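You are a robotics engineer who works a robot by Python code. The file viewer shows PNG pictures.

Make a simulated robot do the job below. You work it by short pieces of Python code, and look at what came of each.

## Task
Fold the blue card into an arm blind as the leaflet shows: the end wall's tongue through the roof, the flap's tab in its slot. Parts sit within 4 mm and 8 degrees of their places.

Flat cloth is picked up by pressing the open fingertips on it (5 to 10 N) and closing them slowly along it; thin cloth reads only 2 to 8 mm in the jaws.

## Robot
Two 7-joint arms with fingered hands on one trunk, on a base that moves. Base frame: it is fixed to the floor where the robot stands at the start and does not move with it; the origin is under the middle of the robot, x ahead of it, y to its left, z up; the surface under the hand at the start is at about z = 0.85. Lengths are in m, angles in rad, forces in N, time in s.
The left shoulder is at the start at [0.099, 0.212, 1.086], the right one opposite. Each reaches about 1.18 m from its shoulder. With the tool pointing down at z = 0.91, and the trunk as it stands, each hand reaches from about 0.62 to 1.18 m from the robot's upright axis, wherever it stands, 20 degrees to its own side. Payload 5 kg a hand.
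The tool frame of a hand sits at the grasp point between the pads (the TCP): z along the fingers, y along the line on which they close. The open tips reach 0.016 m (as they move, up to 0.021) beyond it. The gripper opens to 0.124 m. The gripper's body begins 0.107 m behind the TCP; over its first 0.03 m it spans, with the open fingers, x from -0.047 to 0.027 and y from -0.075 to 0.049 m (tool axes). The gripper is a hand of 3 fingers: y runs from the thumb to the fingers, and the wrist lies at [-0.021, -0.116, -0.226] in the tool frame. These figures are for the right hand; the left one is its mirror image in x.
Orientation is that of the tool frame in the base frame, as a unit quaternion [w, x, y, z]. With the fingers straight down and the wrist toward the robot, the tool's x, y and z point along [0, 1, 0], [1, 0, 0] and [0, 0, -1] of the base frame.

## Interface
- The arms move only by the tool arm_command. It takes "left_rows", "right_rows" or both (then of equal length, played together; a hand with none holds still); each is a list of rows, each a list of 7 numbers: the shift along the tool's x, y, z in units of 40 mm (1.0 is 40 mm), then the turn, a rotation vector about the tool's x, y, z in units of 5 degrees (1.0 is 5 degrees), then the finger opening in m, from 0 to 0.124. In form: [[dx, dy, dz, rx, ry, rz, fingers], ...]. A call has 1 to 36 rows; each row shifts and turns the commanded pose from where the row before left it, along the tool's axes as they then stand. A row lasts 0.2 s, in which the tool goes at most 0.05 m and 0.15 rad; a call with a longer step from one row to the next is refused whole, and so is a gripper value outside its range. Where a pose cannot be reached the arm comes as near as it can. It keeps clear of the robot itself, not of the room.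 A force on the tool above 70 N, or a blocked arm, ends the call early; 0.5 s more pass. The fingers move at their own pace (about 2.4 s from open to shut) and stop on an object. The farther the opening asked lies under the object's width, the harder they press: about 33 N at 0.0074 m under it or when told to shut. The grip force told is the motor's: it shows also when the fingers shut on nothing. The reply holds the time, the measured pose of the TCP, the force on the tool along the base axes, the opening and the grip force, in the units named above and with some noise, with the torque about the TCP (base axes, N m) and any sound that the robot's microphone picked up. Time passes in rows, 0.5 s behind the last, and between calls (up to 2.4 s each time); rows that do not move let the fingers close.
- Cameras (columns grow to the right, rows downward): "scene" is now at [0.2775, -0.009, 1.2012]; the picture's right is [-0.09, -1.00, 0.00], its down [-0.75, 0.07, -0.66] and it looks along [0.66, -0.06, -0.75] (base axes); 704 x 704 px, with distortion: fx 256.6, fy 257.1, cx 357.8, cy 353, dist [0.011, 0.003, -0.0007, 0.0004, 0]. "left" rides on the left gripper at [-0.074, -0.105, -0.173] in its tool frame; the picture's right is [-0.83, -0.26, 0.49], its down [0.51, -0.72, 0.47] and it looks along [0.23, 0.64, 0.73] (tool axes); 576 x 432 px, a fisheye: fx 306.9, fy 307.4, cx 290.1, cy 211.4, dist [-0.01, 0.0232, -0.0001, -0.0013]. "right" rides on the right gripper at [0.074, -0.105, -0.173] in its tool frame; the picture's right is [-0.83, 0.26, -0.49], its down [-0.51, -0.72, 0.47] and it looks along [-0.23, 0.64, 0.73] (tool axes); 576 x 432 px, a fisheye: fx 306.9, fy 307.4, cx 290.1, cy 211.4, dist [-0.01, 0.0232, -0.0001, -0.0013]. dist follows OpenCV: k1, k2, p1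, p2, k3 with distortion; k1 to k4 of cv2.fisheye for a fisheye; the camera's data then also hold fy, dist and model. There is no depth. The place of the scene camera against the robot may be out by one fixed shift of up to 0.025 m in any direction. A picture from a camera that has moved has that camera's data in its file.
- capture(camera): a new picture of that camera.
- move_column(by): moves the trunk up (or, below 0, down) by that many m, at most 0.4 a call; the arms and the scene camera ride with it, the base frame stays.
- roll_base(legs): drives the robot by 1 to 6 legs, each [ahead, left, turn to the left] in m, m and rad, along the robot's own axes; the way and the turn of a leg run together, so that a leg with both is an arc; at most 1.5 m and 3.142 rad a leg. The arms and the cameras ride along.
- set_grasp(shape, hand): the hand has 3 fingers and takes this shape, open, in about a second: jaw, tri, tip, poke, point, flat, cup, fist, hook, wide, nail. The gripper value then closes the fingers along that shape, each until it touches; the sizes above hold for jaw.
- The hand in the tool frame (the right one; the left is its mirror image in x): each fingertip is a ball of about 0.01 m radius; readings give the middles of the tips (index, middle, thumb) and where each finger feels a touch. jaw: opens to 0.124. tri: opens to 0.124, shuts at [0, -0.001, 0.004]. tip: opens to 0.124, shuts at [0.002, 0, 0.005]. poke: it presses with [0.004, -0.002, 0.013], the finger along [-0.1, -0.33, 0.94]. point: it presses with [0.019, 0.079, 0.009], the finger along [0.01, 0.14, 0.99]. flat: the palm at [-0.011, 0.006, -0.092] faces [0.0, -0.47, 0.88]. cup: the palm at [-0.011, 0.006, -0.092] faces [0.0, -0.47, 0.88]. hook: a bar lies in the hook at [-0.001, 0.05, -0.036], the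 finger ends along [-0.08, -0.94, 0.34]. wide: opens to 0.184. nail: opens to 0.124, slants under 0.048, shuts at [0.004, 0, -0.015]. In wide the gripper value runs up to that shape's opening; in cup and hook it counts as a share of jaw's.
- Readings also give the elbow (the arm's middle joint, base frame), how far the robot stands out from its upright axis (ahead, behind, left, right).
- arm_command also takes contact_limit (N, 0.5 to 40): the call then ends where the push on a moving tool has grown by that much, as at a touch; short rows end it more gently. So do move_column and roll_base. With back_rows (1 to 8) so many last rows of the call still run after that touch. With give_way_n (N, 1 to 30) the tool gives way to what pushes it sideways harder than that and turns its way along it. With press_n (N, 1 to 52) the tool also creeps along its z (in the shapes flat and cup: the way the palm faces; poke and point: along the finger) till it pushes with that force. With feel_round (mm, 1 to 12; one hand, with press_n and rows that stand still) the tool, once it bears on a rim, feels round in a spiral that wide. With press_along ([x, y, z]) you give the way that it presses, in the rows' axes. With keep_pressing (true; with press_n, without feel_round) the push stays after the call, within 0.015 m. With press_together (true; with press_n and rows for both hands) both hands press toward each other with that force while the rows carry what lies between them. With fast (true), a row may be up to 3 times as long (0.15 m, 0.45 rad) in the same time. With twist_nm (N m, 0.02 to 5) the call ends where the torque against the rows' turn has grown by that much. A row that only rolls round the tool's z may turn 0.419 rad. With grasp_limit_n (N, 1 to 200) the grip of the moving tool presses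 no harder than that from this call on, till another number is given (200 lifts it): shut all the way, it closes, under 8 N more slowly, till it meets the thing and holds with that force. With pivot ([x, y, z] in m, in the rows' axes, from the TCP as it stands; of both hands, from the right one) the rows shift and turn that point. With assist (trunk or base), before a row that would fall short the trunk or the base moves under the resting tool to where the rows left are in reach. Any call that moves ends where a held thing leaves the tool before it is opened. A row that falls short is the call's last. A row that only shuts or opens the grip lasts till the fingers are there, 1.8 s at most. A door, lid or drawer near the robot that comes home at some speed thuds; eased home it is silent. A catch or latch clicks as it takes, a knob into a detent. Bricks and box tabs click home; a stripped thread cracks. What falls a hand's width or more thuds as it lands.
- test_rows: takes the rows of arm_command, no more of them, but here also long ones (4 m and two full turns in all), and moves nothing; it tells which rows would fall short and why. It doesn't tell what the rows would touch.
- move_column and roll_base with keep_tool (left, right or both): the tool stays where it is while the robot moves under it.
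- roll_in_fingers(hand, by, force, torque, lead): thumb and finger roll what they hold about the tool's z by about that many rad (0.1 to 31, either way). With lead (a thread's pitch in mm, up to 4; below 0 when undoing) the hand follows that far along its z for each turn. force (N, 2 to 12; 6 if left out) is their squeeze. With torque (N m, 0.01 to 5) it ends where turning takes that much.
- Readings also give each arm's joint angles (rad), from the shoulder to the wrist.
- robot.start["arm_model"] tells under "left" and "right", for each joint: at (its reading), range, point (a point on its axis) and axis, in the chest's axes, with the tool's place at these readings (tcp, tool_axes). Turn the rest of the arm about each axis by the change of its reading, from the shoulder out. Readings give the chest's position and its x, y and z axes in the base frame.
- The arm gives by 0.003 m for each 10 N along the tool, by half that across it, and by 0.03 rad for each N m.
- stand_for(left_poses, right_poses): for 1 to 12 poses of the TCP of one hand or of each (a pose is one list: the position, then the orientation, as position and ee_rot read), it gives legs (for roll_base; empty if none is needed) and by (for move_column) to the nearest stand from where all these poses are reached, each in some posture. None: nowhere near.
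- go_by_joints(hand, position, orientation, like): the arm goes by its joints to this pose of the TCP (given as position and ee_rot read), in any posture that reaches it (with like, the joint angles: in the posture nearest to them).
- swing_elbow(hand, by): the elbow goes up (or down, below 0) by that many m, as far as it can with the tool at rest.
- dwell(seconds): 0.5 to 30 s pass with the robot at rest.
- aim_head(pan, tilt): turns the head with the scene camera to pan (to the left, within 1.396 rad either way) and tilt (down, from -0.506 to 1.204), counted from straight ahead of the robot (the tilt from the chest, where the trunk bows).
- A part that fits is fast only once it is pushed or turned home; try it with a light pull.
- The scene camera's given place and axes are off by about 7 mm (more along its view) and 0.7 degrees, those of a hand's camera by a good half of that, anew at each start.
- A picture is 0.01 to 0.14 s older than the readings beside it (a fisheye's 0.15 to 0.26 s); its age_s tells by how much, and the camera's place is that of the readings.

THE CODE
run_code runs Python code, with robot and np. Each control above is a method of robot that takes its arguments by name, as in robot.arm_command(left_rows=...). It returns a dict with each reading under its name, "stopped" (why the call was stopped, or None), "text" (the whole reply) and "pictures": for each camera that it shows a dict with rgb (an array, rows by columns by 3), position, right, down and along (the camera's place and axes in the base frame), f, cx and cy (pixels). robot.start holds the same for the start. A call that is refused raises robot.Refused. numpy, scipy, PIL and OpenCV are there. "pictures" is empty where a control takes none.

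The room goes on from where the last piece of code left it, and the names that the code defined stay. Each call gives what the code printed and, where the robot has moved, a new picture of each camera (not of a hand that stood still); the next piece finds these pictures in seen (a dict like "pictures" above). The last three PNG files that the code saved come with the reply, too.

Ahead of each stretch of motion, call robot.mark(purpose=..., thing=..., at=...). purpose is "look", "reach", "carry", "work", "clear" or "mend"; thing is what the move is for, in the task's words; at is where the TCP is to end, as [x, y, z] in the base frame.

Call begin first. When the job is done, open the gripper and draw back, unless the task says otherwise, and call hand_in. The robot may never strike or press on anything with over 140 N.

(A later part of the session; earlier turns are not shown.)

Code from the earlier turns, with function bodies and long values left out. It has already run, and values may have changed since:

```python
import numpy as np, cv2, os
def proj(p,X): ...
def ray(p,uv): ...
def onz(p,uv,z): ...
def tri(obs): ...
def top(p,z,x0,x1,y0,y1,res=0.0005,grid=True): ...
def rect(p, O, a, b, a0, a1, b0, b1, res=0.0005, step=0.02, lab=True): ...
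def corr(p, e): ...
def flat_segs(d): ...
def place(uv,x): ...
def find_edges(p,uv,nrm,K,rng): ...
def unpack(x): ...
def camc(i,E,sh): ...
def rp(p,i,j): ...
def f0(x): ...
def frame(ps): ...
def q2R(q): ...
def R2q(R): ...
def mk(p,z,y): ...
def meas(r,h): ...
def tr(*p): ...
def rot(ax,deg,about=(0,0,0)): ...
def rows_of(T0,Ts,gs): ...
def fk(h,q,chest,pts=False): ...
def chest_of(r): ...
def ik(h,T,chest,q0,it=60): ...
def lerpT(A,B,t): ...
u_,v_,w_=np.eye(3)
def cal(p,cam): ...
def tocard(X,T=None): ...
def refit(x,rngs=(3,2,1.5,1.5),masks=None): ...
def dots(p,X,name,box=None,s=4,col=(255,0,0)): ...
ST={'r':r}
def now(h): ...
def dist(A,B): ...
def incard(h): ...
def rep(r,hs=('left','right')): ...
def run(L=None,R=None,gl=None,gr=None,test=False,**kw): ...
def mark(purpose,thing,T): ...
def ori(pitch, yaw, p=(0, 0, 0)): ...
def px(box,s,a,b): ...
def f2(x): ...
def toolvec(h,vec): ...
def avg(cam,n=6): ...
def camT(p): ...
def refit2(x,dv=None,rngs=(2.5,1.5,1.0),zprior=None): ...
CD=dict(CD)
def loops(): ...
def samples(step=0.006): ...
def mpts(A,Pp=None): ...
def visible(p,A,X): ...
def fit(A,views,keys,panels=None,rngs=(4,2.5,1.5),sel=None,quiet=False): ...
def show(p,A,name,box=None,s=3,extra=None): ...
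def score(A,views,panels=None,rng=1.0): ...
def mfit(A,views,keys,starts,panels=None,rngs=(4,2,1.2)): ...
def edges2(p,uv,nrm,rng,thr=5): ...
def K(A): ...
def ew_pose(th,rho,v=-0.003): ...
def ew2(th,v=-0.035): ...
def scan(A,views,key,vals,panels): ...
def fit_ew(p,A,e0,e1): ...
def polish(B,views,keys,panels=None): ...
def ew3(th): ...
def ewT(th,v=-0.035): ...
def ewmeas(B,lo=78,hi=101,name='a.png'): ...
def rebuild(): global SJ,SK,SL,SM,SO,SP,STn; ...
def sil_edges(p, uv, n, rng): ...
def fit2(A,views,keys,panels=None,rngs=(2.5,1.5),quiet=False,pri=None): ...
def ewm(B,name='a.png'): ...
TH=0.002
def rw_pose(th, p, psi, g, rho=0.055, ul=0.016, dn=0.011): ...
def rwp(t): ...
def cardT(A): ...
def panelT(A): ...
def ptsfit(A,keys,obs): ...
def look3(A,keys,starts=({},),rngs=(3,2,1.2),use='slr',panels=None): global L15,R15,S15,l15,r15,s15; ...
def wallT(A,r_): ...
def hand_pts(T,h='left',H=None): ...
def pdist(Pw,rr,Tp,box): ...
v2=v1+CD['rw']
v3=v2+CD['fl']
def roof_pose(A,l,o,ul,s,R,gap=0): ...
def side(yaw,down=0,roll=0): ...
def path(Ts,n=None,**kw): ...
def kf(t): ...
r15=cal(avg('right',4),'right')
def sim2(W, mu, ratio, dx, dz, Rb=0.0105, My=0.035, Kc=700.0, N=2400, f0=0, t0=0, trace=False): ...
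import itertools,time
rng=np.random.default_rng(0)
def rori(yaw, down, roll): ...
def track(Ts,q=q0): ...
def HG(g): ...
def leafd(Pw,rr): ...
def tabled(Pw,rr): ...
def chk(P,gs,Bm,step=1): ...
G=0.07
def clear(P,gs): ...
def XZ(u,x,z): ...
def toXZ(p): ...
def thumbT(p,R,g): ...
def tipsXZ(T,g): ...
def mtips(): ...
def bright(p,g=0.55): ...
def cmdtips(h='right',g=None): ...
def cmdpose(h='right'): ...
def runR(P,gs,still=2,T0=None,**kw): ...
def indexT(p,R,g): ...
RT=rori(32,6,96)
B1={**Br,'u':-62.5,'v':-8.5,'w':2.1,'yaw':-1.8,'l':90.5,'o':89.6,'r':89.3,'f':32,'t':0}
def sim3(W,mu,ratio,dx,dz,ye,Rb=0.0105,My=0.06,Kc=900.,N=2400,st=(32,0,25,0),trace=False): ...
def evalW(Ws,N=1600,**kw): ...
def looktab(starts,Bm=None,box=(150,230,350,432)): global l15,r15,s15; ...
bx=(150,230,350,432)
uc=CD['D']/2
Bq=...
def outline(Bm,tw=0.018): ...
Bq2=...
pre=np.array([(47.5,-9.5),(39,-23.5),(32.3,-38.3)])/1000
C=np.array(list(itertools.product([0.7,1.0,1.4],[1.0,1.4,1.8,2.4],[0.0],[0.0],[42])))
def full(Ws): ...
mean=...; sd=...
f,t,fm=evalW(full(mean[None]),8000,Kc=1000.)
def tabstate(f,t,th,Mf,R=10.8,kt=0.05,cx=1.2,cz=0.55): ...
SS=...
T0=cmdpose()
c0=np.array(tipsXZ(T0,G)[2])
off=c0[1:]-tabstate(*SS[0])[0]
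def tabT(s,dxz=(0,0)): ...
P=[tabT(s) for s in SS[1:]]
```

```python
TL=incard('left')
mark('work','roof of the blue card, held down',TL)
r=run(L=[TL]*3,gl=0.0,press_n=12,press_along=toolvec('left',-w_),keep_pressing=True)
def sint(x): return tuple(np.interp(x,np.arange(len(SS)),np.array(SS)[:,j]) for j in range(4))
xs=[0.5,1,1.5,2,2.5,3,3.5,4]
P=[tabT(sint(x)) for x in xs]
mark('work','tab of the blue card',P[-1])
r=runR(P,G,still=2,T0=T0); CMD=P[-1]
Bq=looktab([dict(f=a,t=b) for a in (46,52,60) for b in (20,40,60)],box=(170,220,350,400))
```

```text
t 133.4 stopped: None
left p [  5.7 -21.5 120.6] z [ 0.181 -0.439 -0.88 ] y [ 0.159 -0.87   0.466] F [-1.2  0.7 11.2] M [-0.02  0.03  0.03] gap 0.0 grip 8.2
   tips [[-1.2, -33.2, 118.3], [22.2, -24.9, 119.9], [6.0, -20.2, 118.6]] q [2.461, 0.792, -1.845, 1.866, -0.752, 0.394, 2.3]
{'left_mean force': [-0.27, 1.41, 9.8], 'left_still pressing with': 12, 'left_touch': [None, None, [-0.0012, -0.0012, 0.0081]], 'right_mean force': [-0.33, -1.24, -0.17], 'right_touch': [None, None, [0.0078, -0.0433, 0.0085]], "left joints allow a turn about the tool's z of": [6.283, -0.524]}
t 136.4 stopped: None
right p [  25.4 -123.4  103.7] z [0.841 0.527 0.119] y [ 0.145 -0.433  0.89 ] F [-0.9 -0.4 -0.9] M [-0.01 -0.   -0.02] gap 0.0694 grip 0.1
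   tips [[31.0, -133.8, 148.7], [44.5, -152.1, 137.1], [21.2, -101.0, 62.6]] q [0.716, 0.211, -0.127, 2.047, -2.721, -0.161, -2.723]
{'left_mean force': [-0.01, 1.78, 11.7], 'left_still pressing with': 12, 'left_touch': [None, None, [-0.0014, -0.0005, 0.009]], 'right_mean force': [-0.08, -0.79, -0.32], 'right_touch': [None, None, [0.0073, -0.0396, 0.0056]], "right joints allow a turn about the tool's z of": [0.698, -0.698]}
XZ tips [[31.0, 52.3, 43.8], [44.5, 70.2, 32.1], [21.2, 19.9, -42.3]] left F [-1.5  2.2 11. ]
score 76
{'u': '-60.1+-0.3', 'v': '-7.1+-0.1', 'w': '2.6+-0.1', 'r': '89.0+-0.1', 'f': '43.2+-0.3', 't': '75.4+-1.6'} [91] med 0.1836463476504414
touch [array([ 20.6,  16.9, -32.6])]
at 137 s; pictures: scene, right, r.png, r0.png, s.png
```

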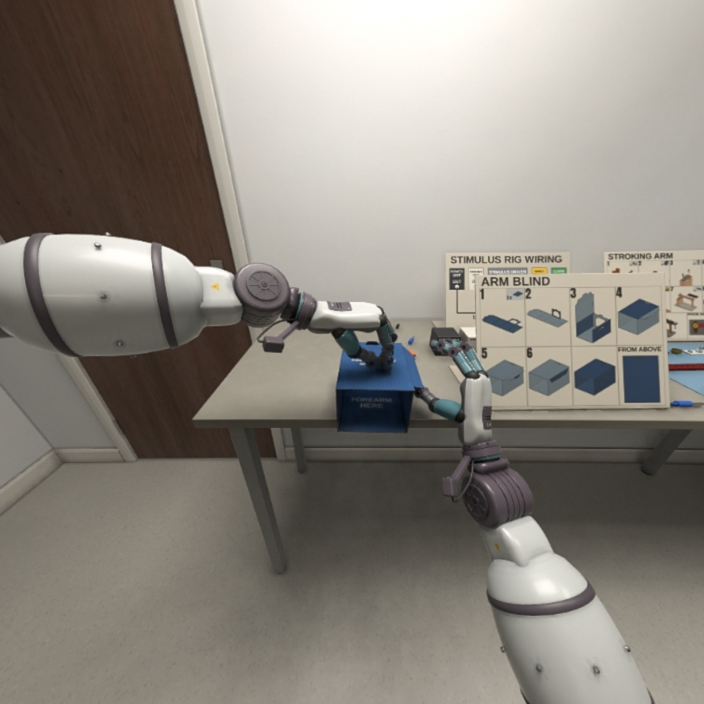

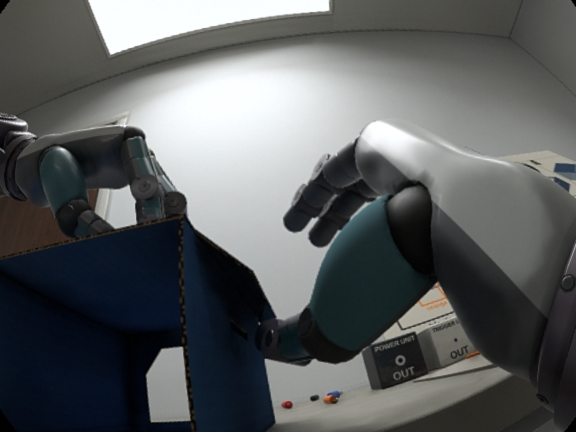

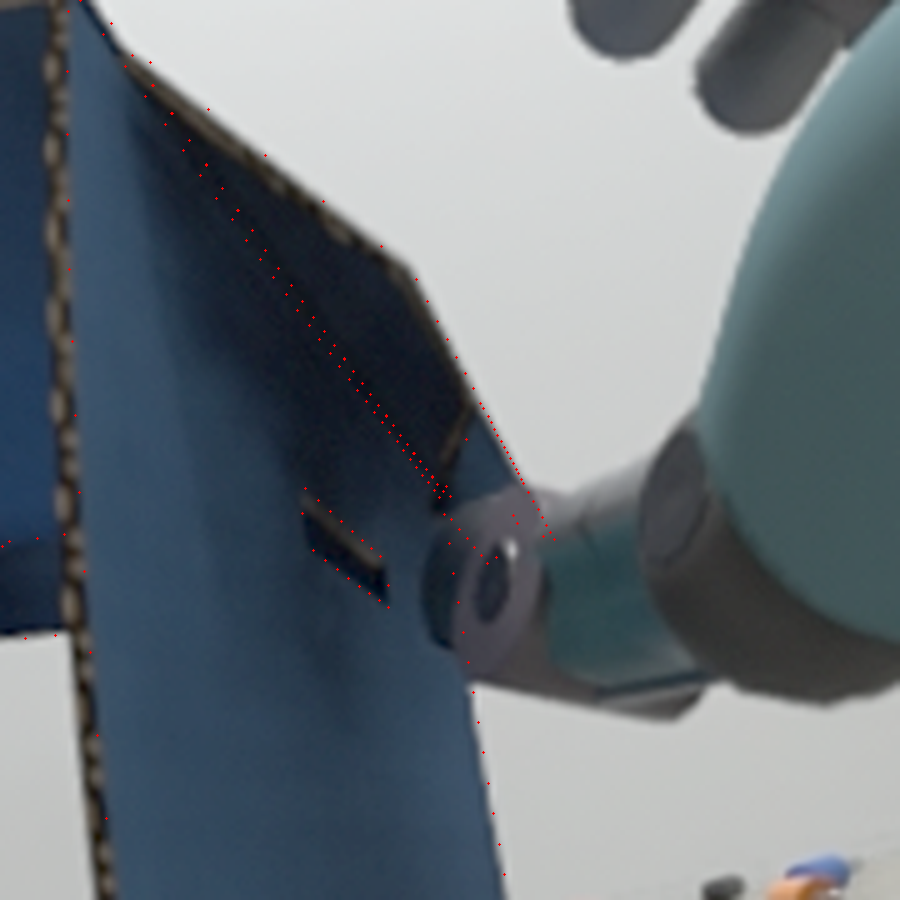

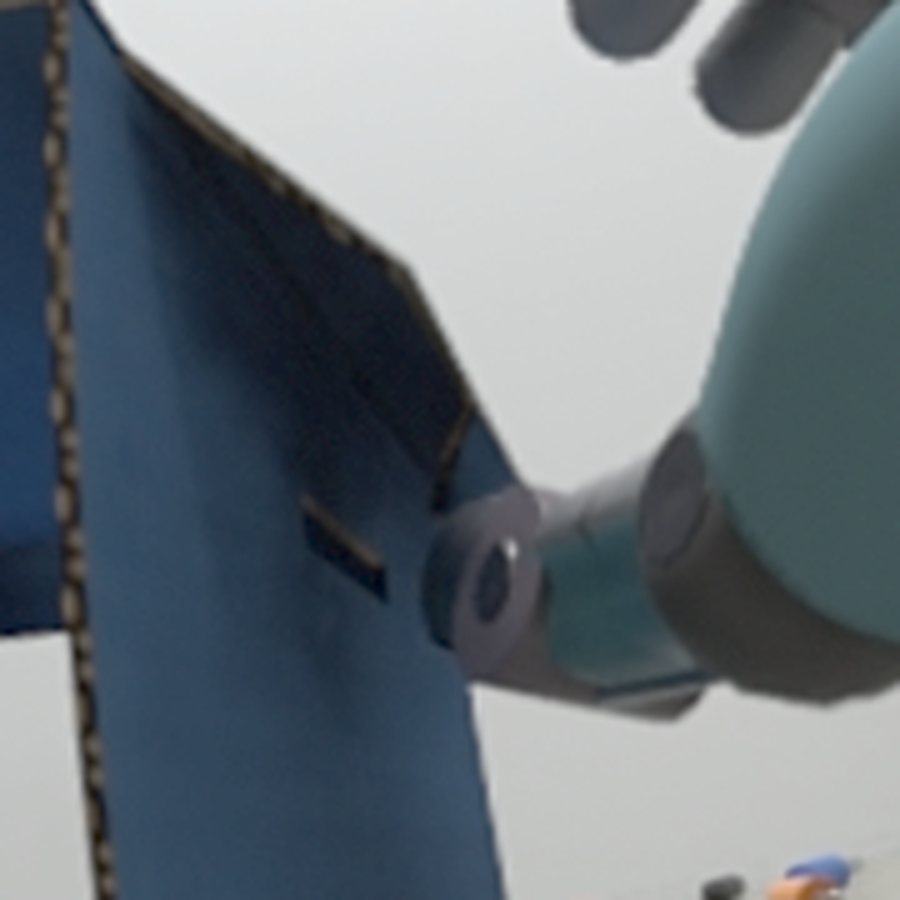

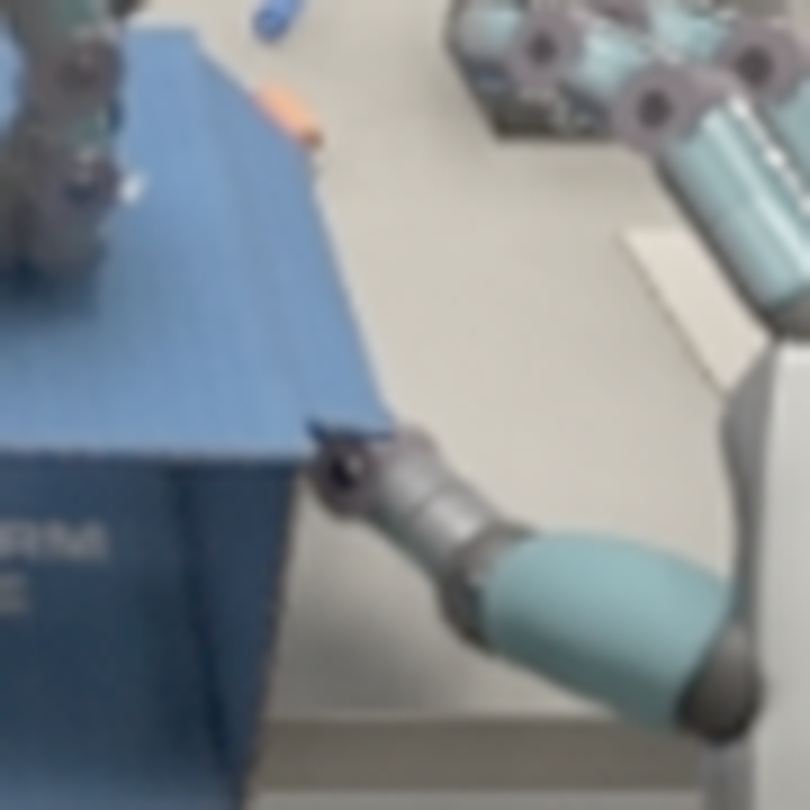

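```python
bx=(170,220,350,400)
def tabfit(Bq,bx,a,b,c,keys=('f','t'),s=5): return ptsfit(Bq,list(keys),[(r15,'f',(CD['fi1'],v3),px(bx,s,*a)),(r15,'t',(uc-CD['tbw'],v3),px(bx,s,*b)),(r15,'t',(uc-0.0175,v3+CD['tb']),px(bx,s,*c))])
Bq=tabfit(Bq,bx,(405,268),(471,402),(438,508))
def tipxz(f,t): return 29.9*np.array([np.cos(np.radians(f)),-np.sin(np.radians(f))])+14*np.array([np.cos(np.radians(f+t)),-np.sin(np.radians(f+t))])
p0=tipxz(Bq['f'],Bq['t']); ds=[tipxz(f,t)-p0 for f,t in zip(np.linspace(Bq['f'],30,7),np.linspace(Bq['t'],127,7))][1:]; print(np.round(ds,1))
P=[tr(0,-d[0]/1000,d[1]/1000)@CMD for d in ds]
mark('work','tab of the blue card',P[-1])
r=runR(P,G,still=2,T0=CMD); CMD=P[-1]
Bq=looktab([dict(f=a,t=b) for a in (22,30,38) for b in (100,115,130)],Bm=Bq,box=(170,220,350,400))
```

```text
{'f': 43.7, 't': 80.9} 1.5
[[-0.2  1.7]
 [-0.5  3.5]
 [-0.6  5.4]
 [-0.7  7.4]
 [-0.7  9.5]
 [-0.7 11.8]]
t 138.7 stopped: None
right p [  25.6 -123.7  116.6] z [0.842 0.526 0.12 ] y [ 0.145 -0.434  0.889] F [ 0.7  0.7 -1. ] M [ 0.03 -0.03  0.04] gap 0.0688 grip 0.0
   tips [[31.2, -134.1, 161.6], [44.7, -152.4, 149.9], [21.4, -101.9, 76.6]] q [0.728, 0.201, -0.119, 2.061, -2.721, -0.131, -2.726]
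{'left_mean force': [-0.07, 1.22, 11.48], 'left_still pressing with': 12, 'left_touch': [None, None, [-0.0011, -0.0007, 0.0084]], 'right_mean force': [0.14, 0.29, -0.3], 'right_touch': [None, None, [-0.0032, -0.0391, -0.009]], "right joints allow a turn about the tool's z of": [0.698, -0.873]}
XZ tips [[31.2, 52.6, 56.7], [44.7, 70.5, 45.0], [21.4, 20.8, -28.4]] left F [-0.2  1.3 11.7]
score 59
{'u': '-59.2+-0.4', 'v': '-8.1+-0.2', 'w': '2.3+-0.1', 'r': '88.8+-0.1', 'f': '24.1+-0.6', 't': '100.4+-3.1'} [74] med 0.1881537454123744
touch [array([ 14. ,  32.8, -25.6])]
at 139 s; pictures: scene, right, r.png, r0.png, s.png
```

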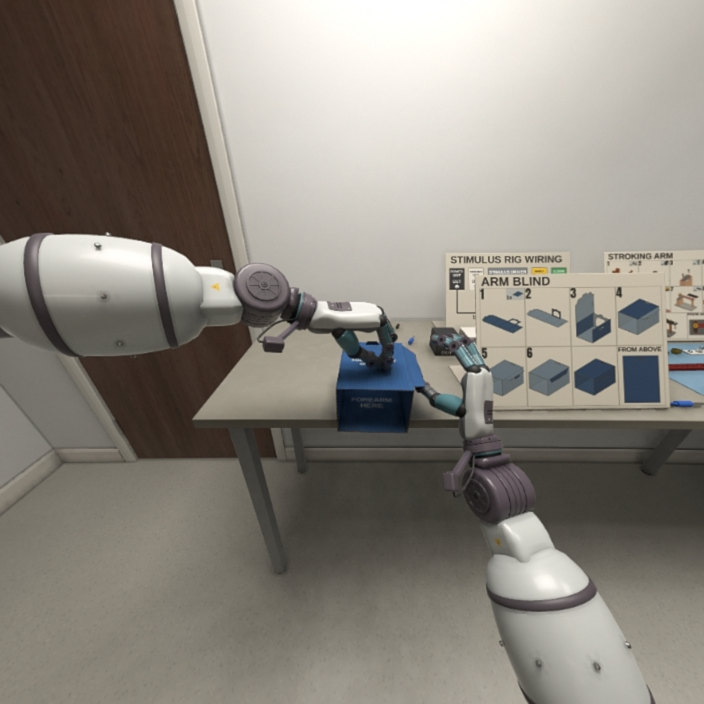

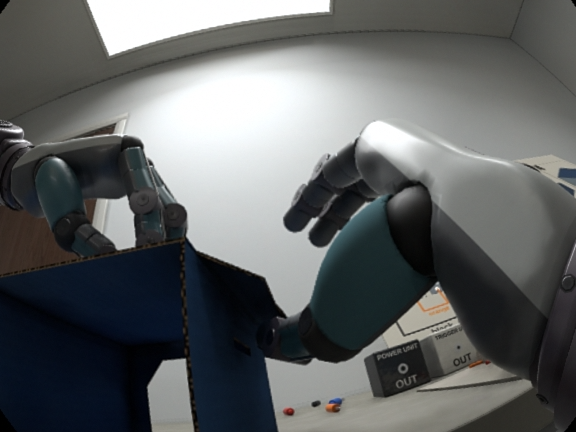

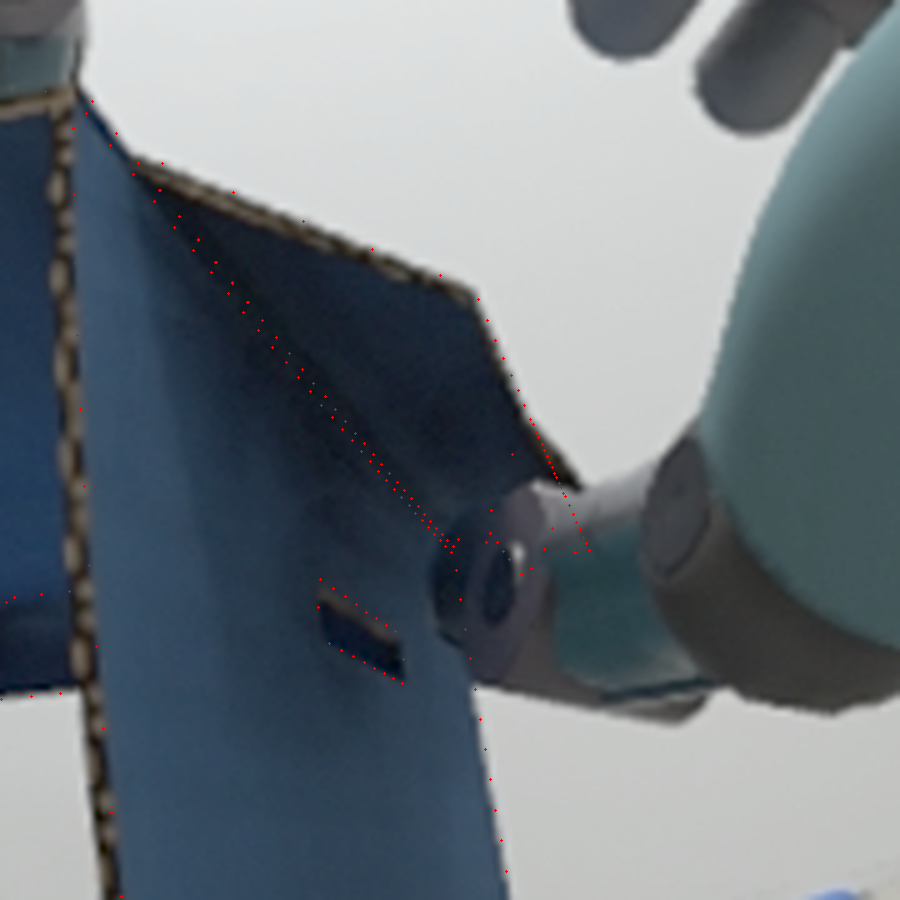

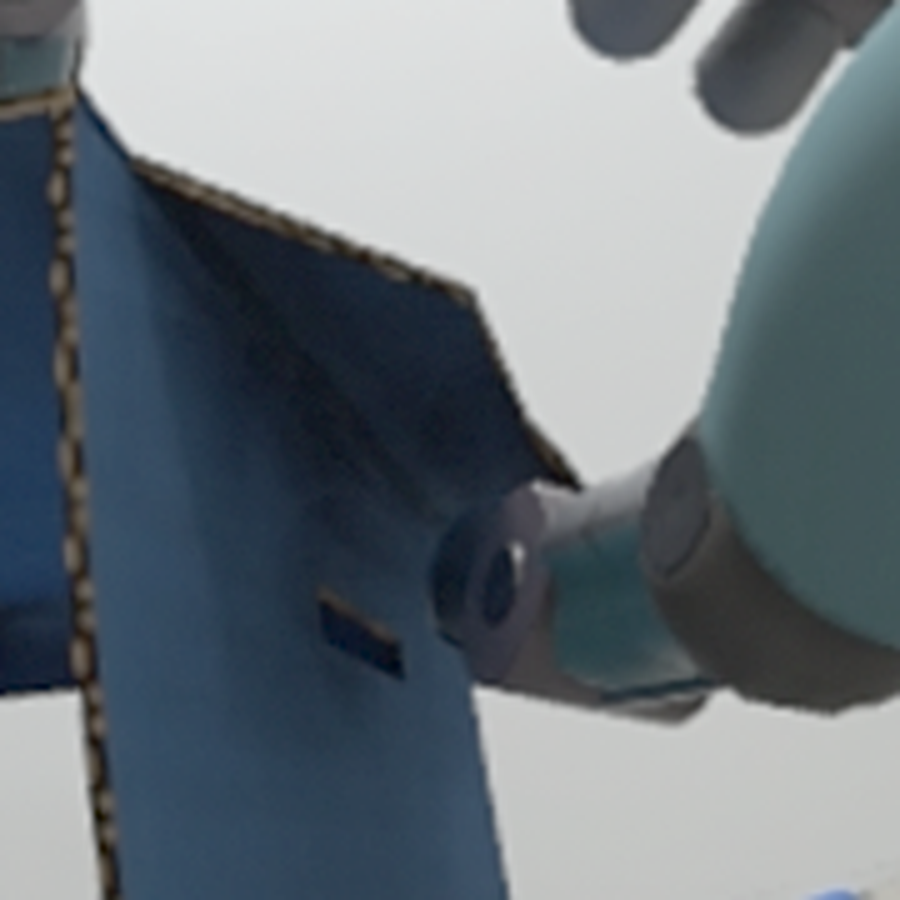

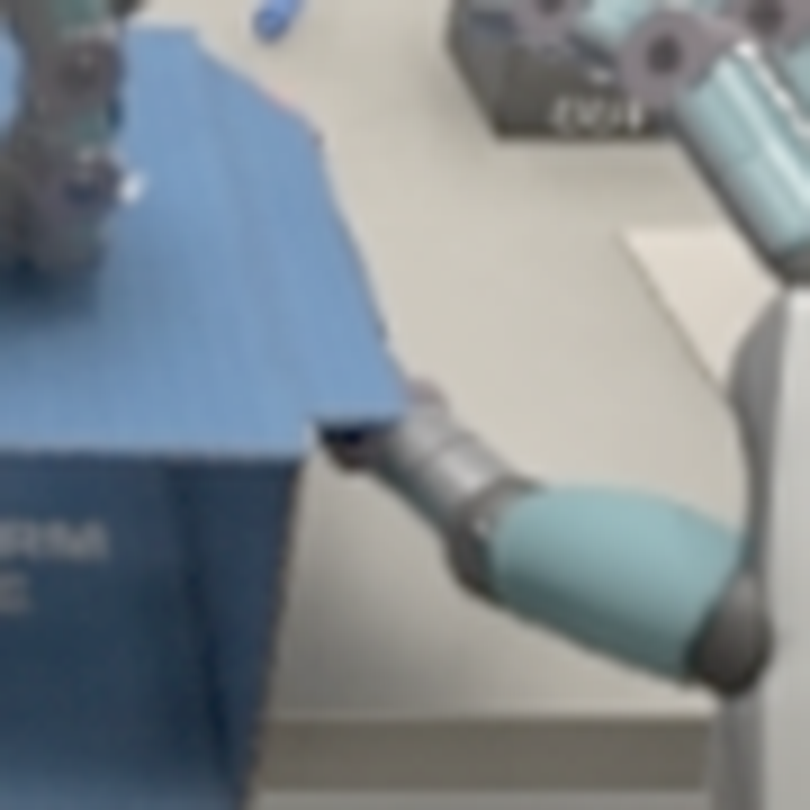

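```python
Bq=tabfit({**Bq,'t':45},bx,(470,294),(528,422),(577,486))
PT=panelT(Bq); print('hinge',toXZ((K(Bq)@PT['f']@np.array([uc,v2,-TH/2,1]))[:3]),'tip',toXZ((K(Bq)@PT['t']@np.array([uc-0.017,v3+CD['tb'],-TH/2,1]))[:3]))
print(tipsXZ(CMD,G),tipsXZ(cmdpose(),G))
cases=np.array(list(itertools.product([0.05,0.6],[2.6,4.4],[-0.0015,0.0015],[-0.0015,0.0015],[38])))
mean=np.array([[44,-26],[37,-30],[31,-32],[25,-31.5],[21,-28.5]])/1000.; sd=np.ones_like(mean)*0.002; sd[0,0]=0
st=(28,45,29,40)
for it in range(8):
    Ws=mean+sd*rng.standard_normal((120,*mean.shape)); f,t,fm=evalW(Ws,2400,st=st,Kc=1200.)
    ln=np.linalg.norm(np.diff(Ws,axis=1),axis=2).sum(1)
    cost=np.sqrt(((t-130)**2).mean(1))+0.2*fm.max(1)+ln*400; o=np.argsort(cost)[:14]; mean=Ws[o].mean(0); sd=Ws[o].std(0)*1.15
f,t,fm=evalW(mean[None],8000,st=st,Kc=1200.); print((mean*1000).round(1).tolist()); print(f.round(),t.round(),fm.round(),sep='\n')
print(sim3(mean[None],*np.array([[0.2,3.5,0,0,38]]).T,N=9000,Kc=1200.,st=st,trace=True)[-1].round(1)[::2])
```

```text
{'f': 23.0, 't': 46.4} 5.8
hinge [35.2639 -0.4856  0.192 ] tip [ 17.2541  31.9438 -24.6892]
[[31.6, 51.2, 55.3], [44.7, 69.3, 43.8], [22.5, 20.3, -30.1]] [[31.7, 51.4, 55.2], [44.9, 69.5, 43.7], [22.5, 20.4, -30.2]]
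[[44.0, -33.1], [39.6, -33.1], [33.1, -33.4], [27.0, -32.0], [22.3, -27.0]]
[[28. 68. 33. 62. 28. 25. 28. 25. 29. 30. 24. 26. 29. 29. 24. 26.]]
[[123.  47. 111.  47. 126. 137. 117. 129. 123. 136. 115. 125. 126. 142. 117. 130.]]
[[28. 68. 36. 62. 28. 38. 28. 39. 30. 31. 28. 29. 29. 31. 28. 28.]]
[[ 44.  -33.1  28.   45.    0.    0.    1.   14.2]
 [ 42.4 -33.1  28.   45.    0.    0.    1.   14.2]
 [ 40.8 -33.1  28.   45.    0.    0.    1.   14.2]
 [ 39.1 -33.1  28.   46.9   0.6   0.    1.   14.2]
 [ 36.8 -33.2  28.   55.9   1.   -0.2   1.   14.1]
 [ 34.4 -33.4  28.   65.    1.2  -0.2   1.   14. ]
 [ 32.2 -33.2  28.1  73.7   1.3  -0.2   1.   13.9]
 [ 30.  -32.7  28.1  82.8   1.4  -0.2   1.   13.8]
 [ 27.8 -32.2  28.6  91.6   1.3  -0.1   1.   13.6]
 [ 25.9 -30.9  29.  100.9   1.4  -0.3   1.   12.7]
 [ 24.3 -29.1  28.9 111.9   1.6  -0.3   1.   10.7]
 [ 22.6 -27.3  28.5 124.6   1.9   0.2   1.    9.2]]
at 139 s; pictures: scene
```

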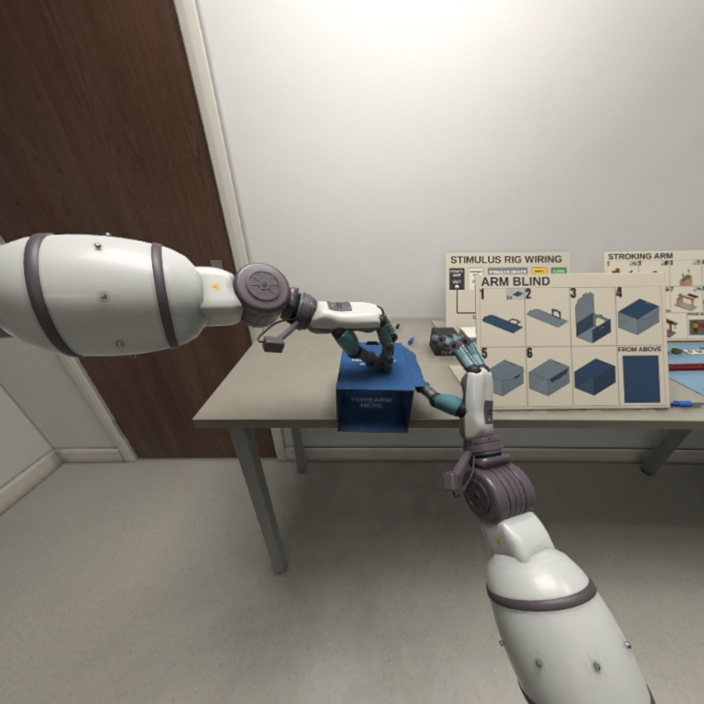

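```python
RU=CMD[:3,:3].copy()
wp=[(21,-35),(24,-41),(31,-44),(39,-43),(44,-39),(46,-34)]
P=[thumbT(XZ(23.5,*w),RU,G) for w in wp]
mark('mend','tab of the blue card',P[-1])
r=runR(P,G,still=2,T0=CMD); CMD=P[-1]
Bq=looktab([dict(f=a,t=b) for a in (24,30,36) for b in (35,50)],Bm={**Bq,'u':-61.5},box=(130,220,330,420))
```

```text
t 140.3 stopped: None
right p [  26.6 -149.1  112.1] z [0.841 0.527 0.119] y [ 0.145 -0.433  0.89 ] F [ 0.5 -0.1 -0.5] M [0.04 0.   0.  ] gap 0.0699 grip 0.0
   tips [[32.2, -159.4, 157.1], [45.7, -177.8, 145.5], [22.4, -127.4, 72.0]] q [0.721, 0.253, -0.098, 2.053, -2.697, -0.154, -2.695]
{'left_mean force': [-0.08, 1.15, 11.67], 'left_still pressing with': 12, 'left_touch': [None, None, [-0.0011, -0.0002, 0.0075]], 'right_mean force': [-0.07, -0.45, 0.37], "right joints allow a turn about the tool's z of": [0.873, -0.873]}
XZ tips [[32.2, 77.9, 52.2], [45.7, 95.8, 40.5], [22.4, 46.2, -32.9]] left F [ 0.2  0.8 11.6]
score 71
{'u': '-61.1+-0.4', 'v': '-8.5+-0.2', 'w': '2.6+-0.1', 'r': '88.2+-0.2', 'f': '27.4+-0.4', 't': '28.2+-0.8'} [91] med 0.1860438587497968
at 140 s; pictures: scene, right, r.png, r0.png, s.png
```

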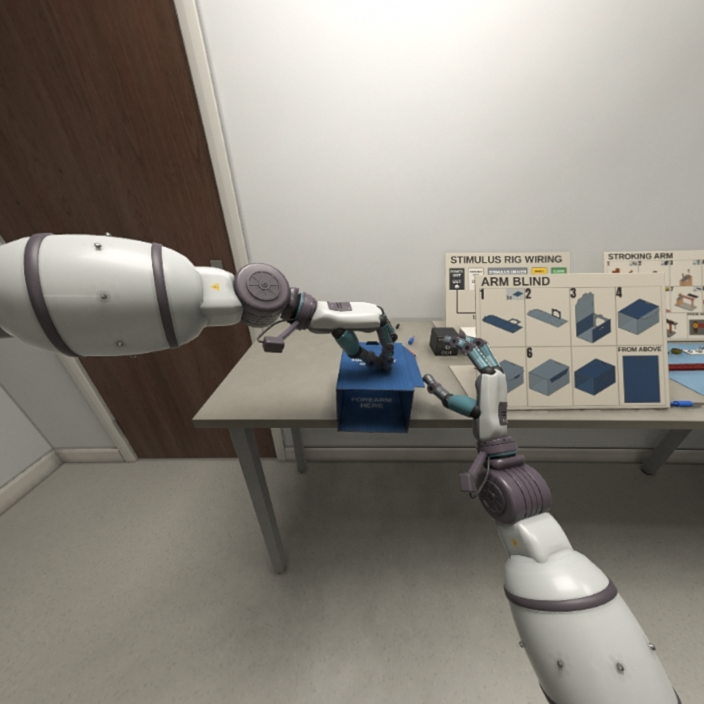

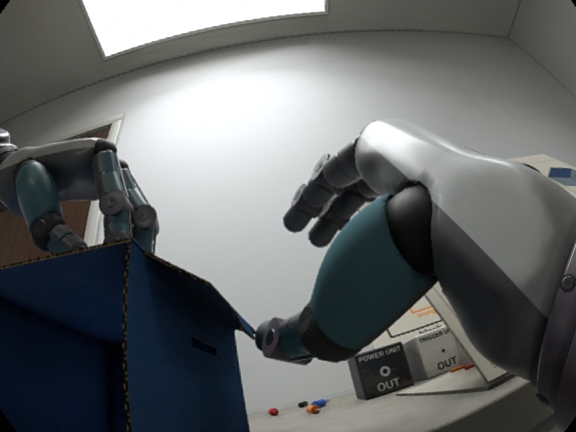

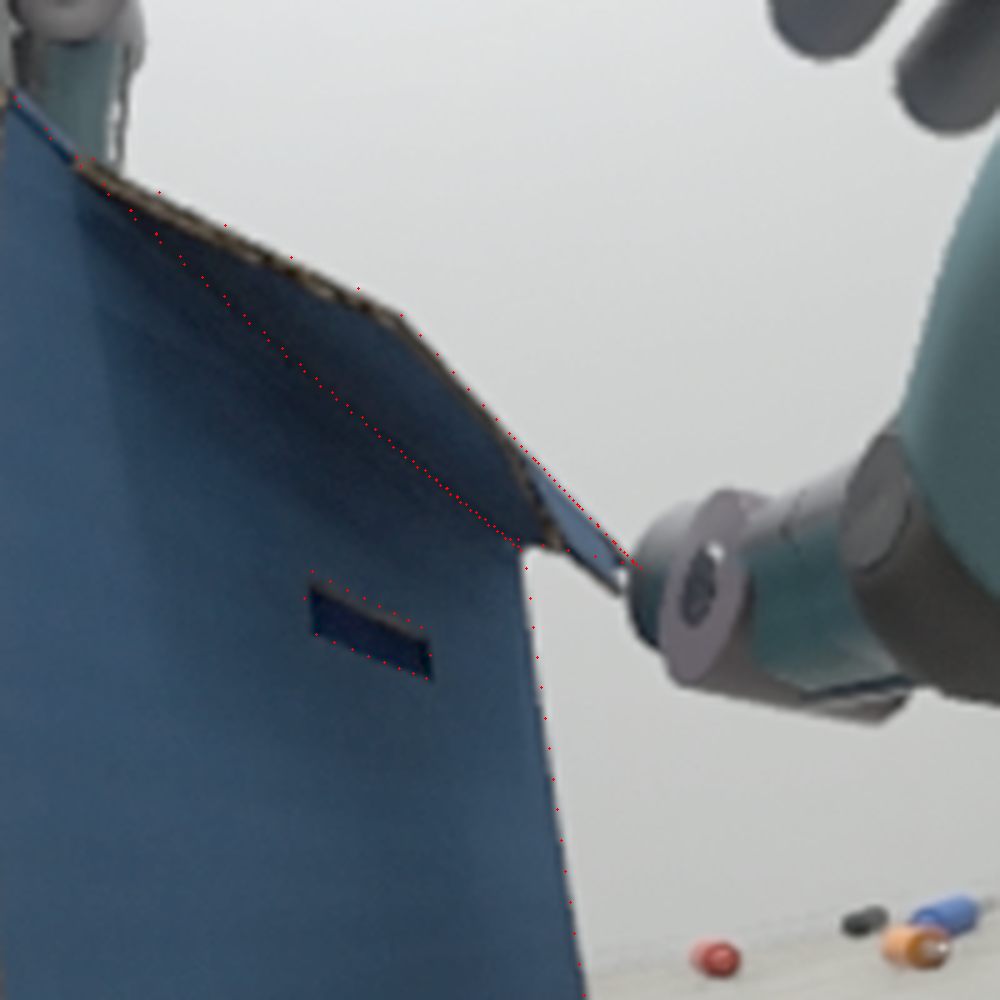

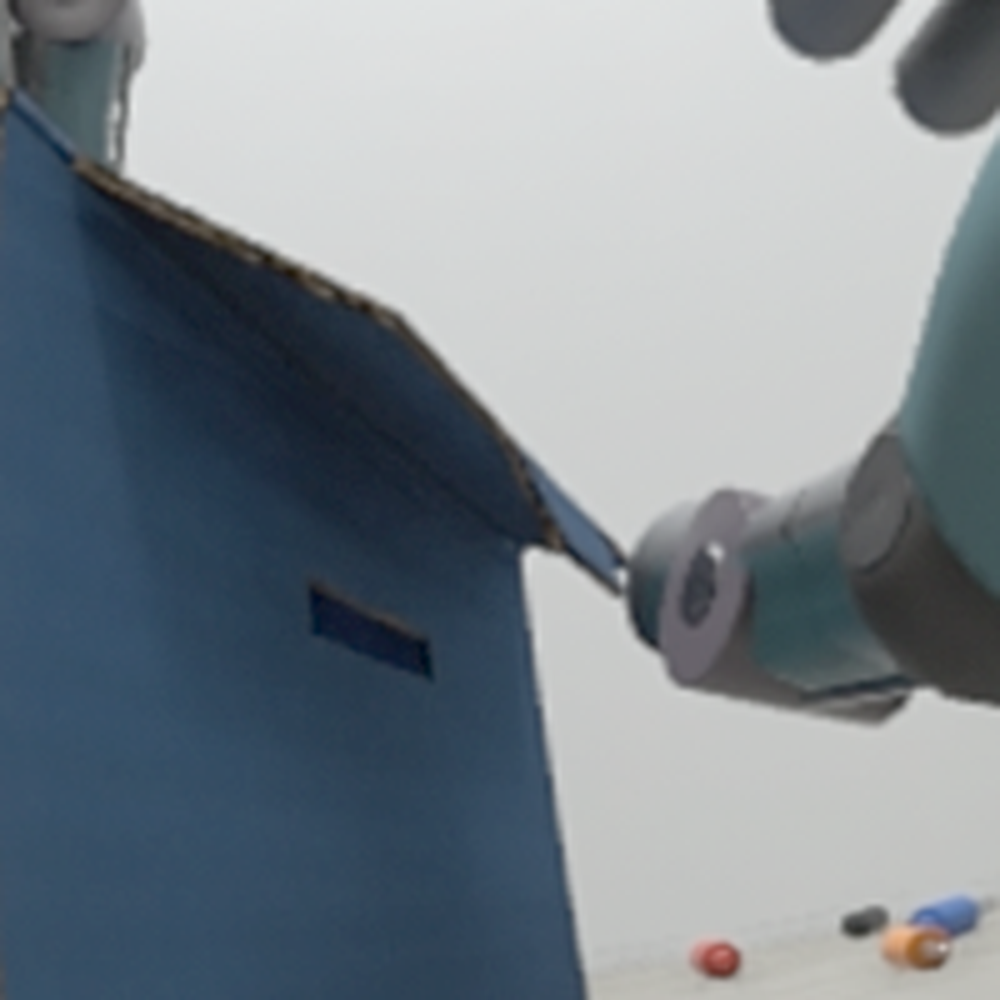

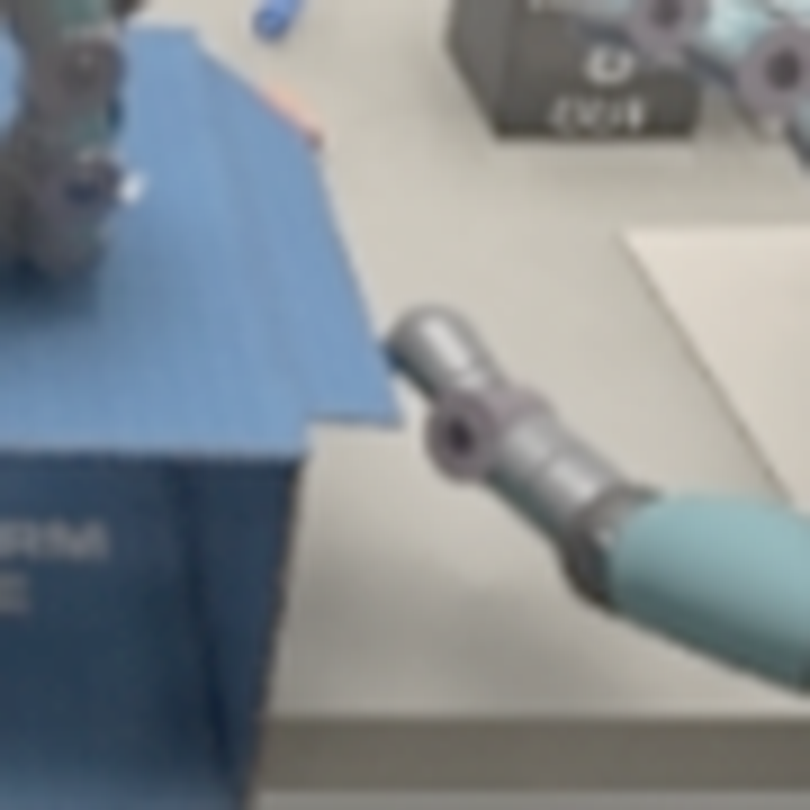

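```python
bx=(130,220,330,420)
obs=[(r15,'f',(CD['fi1'],v3),px(bx,5,396,321)),(r15,'f',(CD['fi0'],v2),px(bx,5,76,161)),(r15,'t',(uc-0.0175,v3+CD['tb']),px(bx,5,556,546)),(r15,'t',(uc+0.0175,v3+CD['tb']),px(bx,5,620,591)),(r15,'o',(0,v2),px(bx,5,8,96)),(r15,'r',(uc-CD['sl'],-CD['a']-CD['sv0']),px(bx,5,311,633)),(r15,'r',(uc+CD['sl'],-CD['a']-CD['sv0']),px(bx,5,432,680)),(r15,'r',(CD['D'],-CD['a']-CD['hr']),px(bx,5,519,545))]
Bq=ptsfit(Bq,['u','v','w','f','t','yaw'],obs[:7])
PT=panelT(Bq); hg=toXZ((K(Bq)@PT['f']@np.array([uc,v2,-TH/2,1]))[:3]); print('hinge',hg,'tip',toXZ((K(Bq)@PT['t']@np.array([uc-0.01,v3+CD['tb'],-TH/2,1]))[:3]))
dots({**r15,'rgb':bright(r15)},outline(Bq,0.0175),'r.png',bx,5)
st=(Bq['f'],Bq['t'],Bq['f']+2,Bq['t']-3)
cases=np.array(list(itertools.product([0.05,0.6],[3.0,4.6],[-0.0015,0.0015],[-0.0015,0.0015],[40])))
mean=np.array([[46,-31],[39,-32],[33,-33],[27,-32],[22,-27]])/1000.; sd=np.ones_like(mean)*0.002; sd[0,0]=0
for it in range(8):
    Ws=mean+sd*rng.standard_normal((120,*mean.shape)); f,t,fm=evalW(Ws,2400,st=st,Kc=1200.)
    ln=np.linalg.norm(np.diff(Ws,axis=1),axis=2).sum(1)
    cost=np.sqrt(((t-130)**2).mean(1))+0.2*fm.max(1)+ln*400; o=np.argsort(cost)[:14]; mean=Ws[o].mean(0); sd=Ws[o].std(0)*1.15
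f,t,fm=evalW(mean[None],8000,st=st,Kc=1200.); print((mean*1000).round(1).tolist()); print(f.round(),t.round(),fm.round(),sep='\n')
print(sim3(mean[None],*np.array([[0.2,3.5,0,0,40]]).T,N=9000,Kc=1200.,st=st,trace=True)[-1].round(1)[::2])
```

```text
{'u': -57.1, 'v': -7.7, 'w': 3.1, 'f': 28.2, 't': 45.2, 'yaw': -1.8} 1.1
hinge [37.3589 -0.9562  1.0083] tip [ 26.4279  29.3661 -26.6308]
[[46.0, -32.9], [40.9, -33.5], [34.2, -33.7], [27.4, -32.2], [23.4, -25.8]]
[[28. 66. 44. 60. 28. 23. 30. 23. 25. 27. 21. 22. 25. 27. 22. 24.]]
[[125.  49.  84.  49. 128. 139. 118. 131. 125. 139. 117. 127. 127. 144. 118. 131.]]
[[28. 66. 44. 60. 28. 38. 31. 38. 29. 31. 28. 28. 28. 31. 28. 28.]]
[[ 46.  -32.9  28.2  45.2   0.    0.    1.   14.1]
 [ 44.2 -33.1  28.2  45.2   0.    0.    1.   14.1]
 [ 42.4 -33.3  28.2  45.2   0.    0.    1.   14.2]
 [ 40.4 -33.5  28.2  45.2   0.    0.    1.   14.3]
 [ 38.  -33.6  28.2  50.1   0.7  -0.1   1.   14.2]
 [ 35.6 -33.7  28.2  59.7   1.   -0.2   1.   14.1]
 [ 33.2 -33.5  28.2  69.4   1.2  -0.2   1.   14. ]
 [ 30.8 -32.9  28.2  79.5   1.4  -0.3   1.   13.8]
 [ 28.3 -32.4  28.6  89.4   1.3  -0.2   1.   13.6]
 [ 26.5 -30.7  28.9  99.3   1.4  -0.3   1.   12.6]
 [ 25.1 -28.5  28.8 111.1   1.8  -0.3   1.    9.9]
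 [ 23.6 -26.2  27.1 125.7   2.    0.2   1.    8.4]]
at 140 s; pictures: r.png
```

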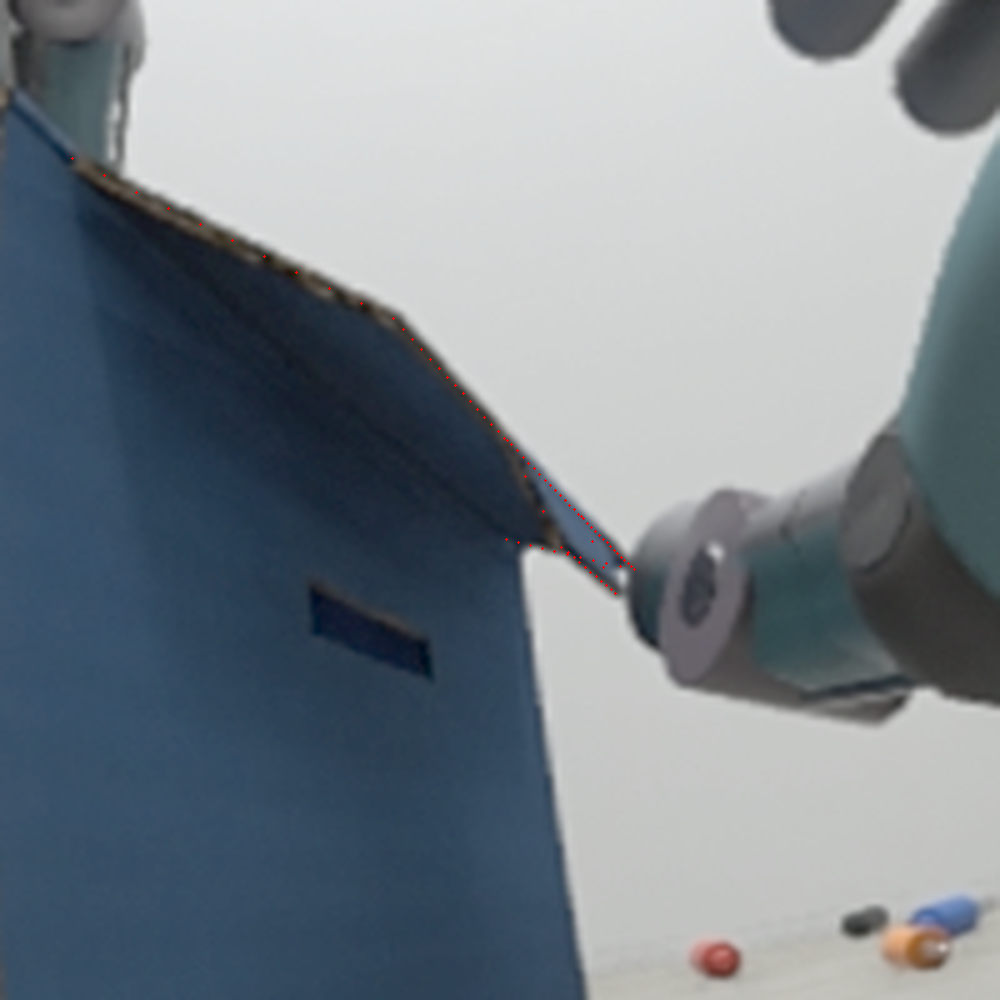

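```python
o_=np.array([-0.7,-0.6])
wp=[(28,45,-33.2),(33,42.5,-33.3),(35,39,-33.4),(35,35,-33.4),(35,31.5,-32.8),(35,28.5,-32)]
P=[thumbT(XZ(w[0],*(np.array(w[1:])+o_)),RU,G) for w in wp]
mark('work','tab of the blue card',P[-1])
r=runR(P,G,still=1,T0=CMD); CMD=P[-1]
B2=dict(Bq)
Bq=looktab([dict(f=a,t=b) for a in (26,32,38) for b in (70,90)],Bm=B2,box=(150,220,350,420))
```

```text
t 142.1 stopped: None
right p [  38.8 -129.3  113.6] z [0.842 0.526 0.116] y [ 0.147 -0.432  0.89 ] F [ 0.1 -1.5 -0.5] M [-0.1   0.01  0.02] gap 0.072 grip 0.0
   tips [[44.5, -139.6, 158.6], [57.9, -158.0, 146.9], [35.3, -106.9, 72.7]] q [0.749, 0.22, -0.12, 2.03, -2.712, -0.145, -2.716]
{'left_still pressing with': 12, 'left_touch': [None, None, [-0.0018, -0.0006, 0.0076]], 'right_touch': [None, None, [0.0079, -0.0447, 0.0091]], "right joints allow a turn about the tool's z of": [0.698, -0.873]}
XZ tips [[44.5, 57.7, 53.7], [57.9, 75.7, 42.0], [35.3, 25.4, -32.2]] left F [-0.3  1.1 12.2]
score 68
{'u': '-58.3+-0.3', 'v': '-7.3+-0.2', 'w': '2.1+-0.2', 'r': '89.0+-0.1', 'f': '30.2+-0.4', 't': '84.7+-1.5'} [90] med 0.19066720878218965
touch [array([ 35.8,  17.8, -26.6])]
at 142 s; pictures: scene, right, r.png, r0.png, s.png
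```

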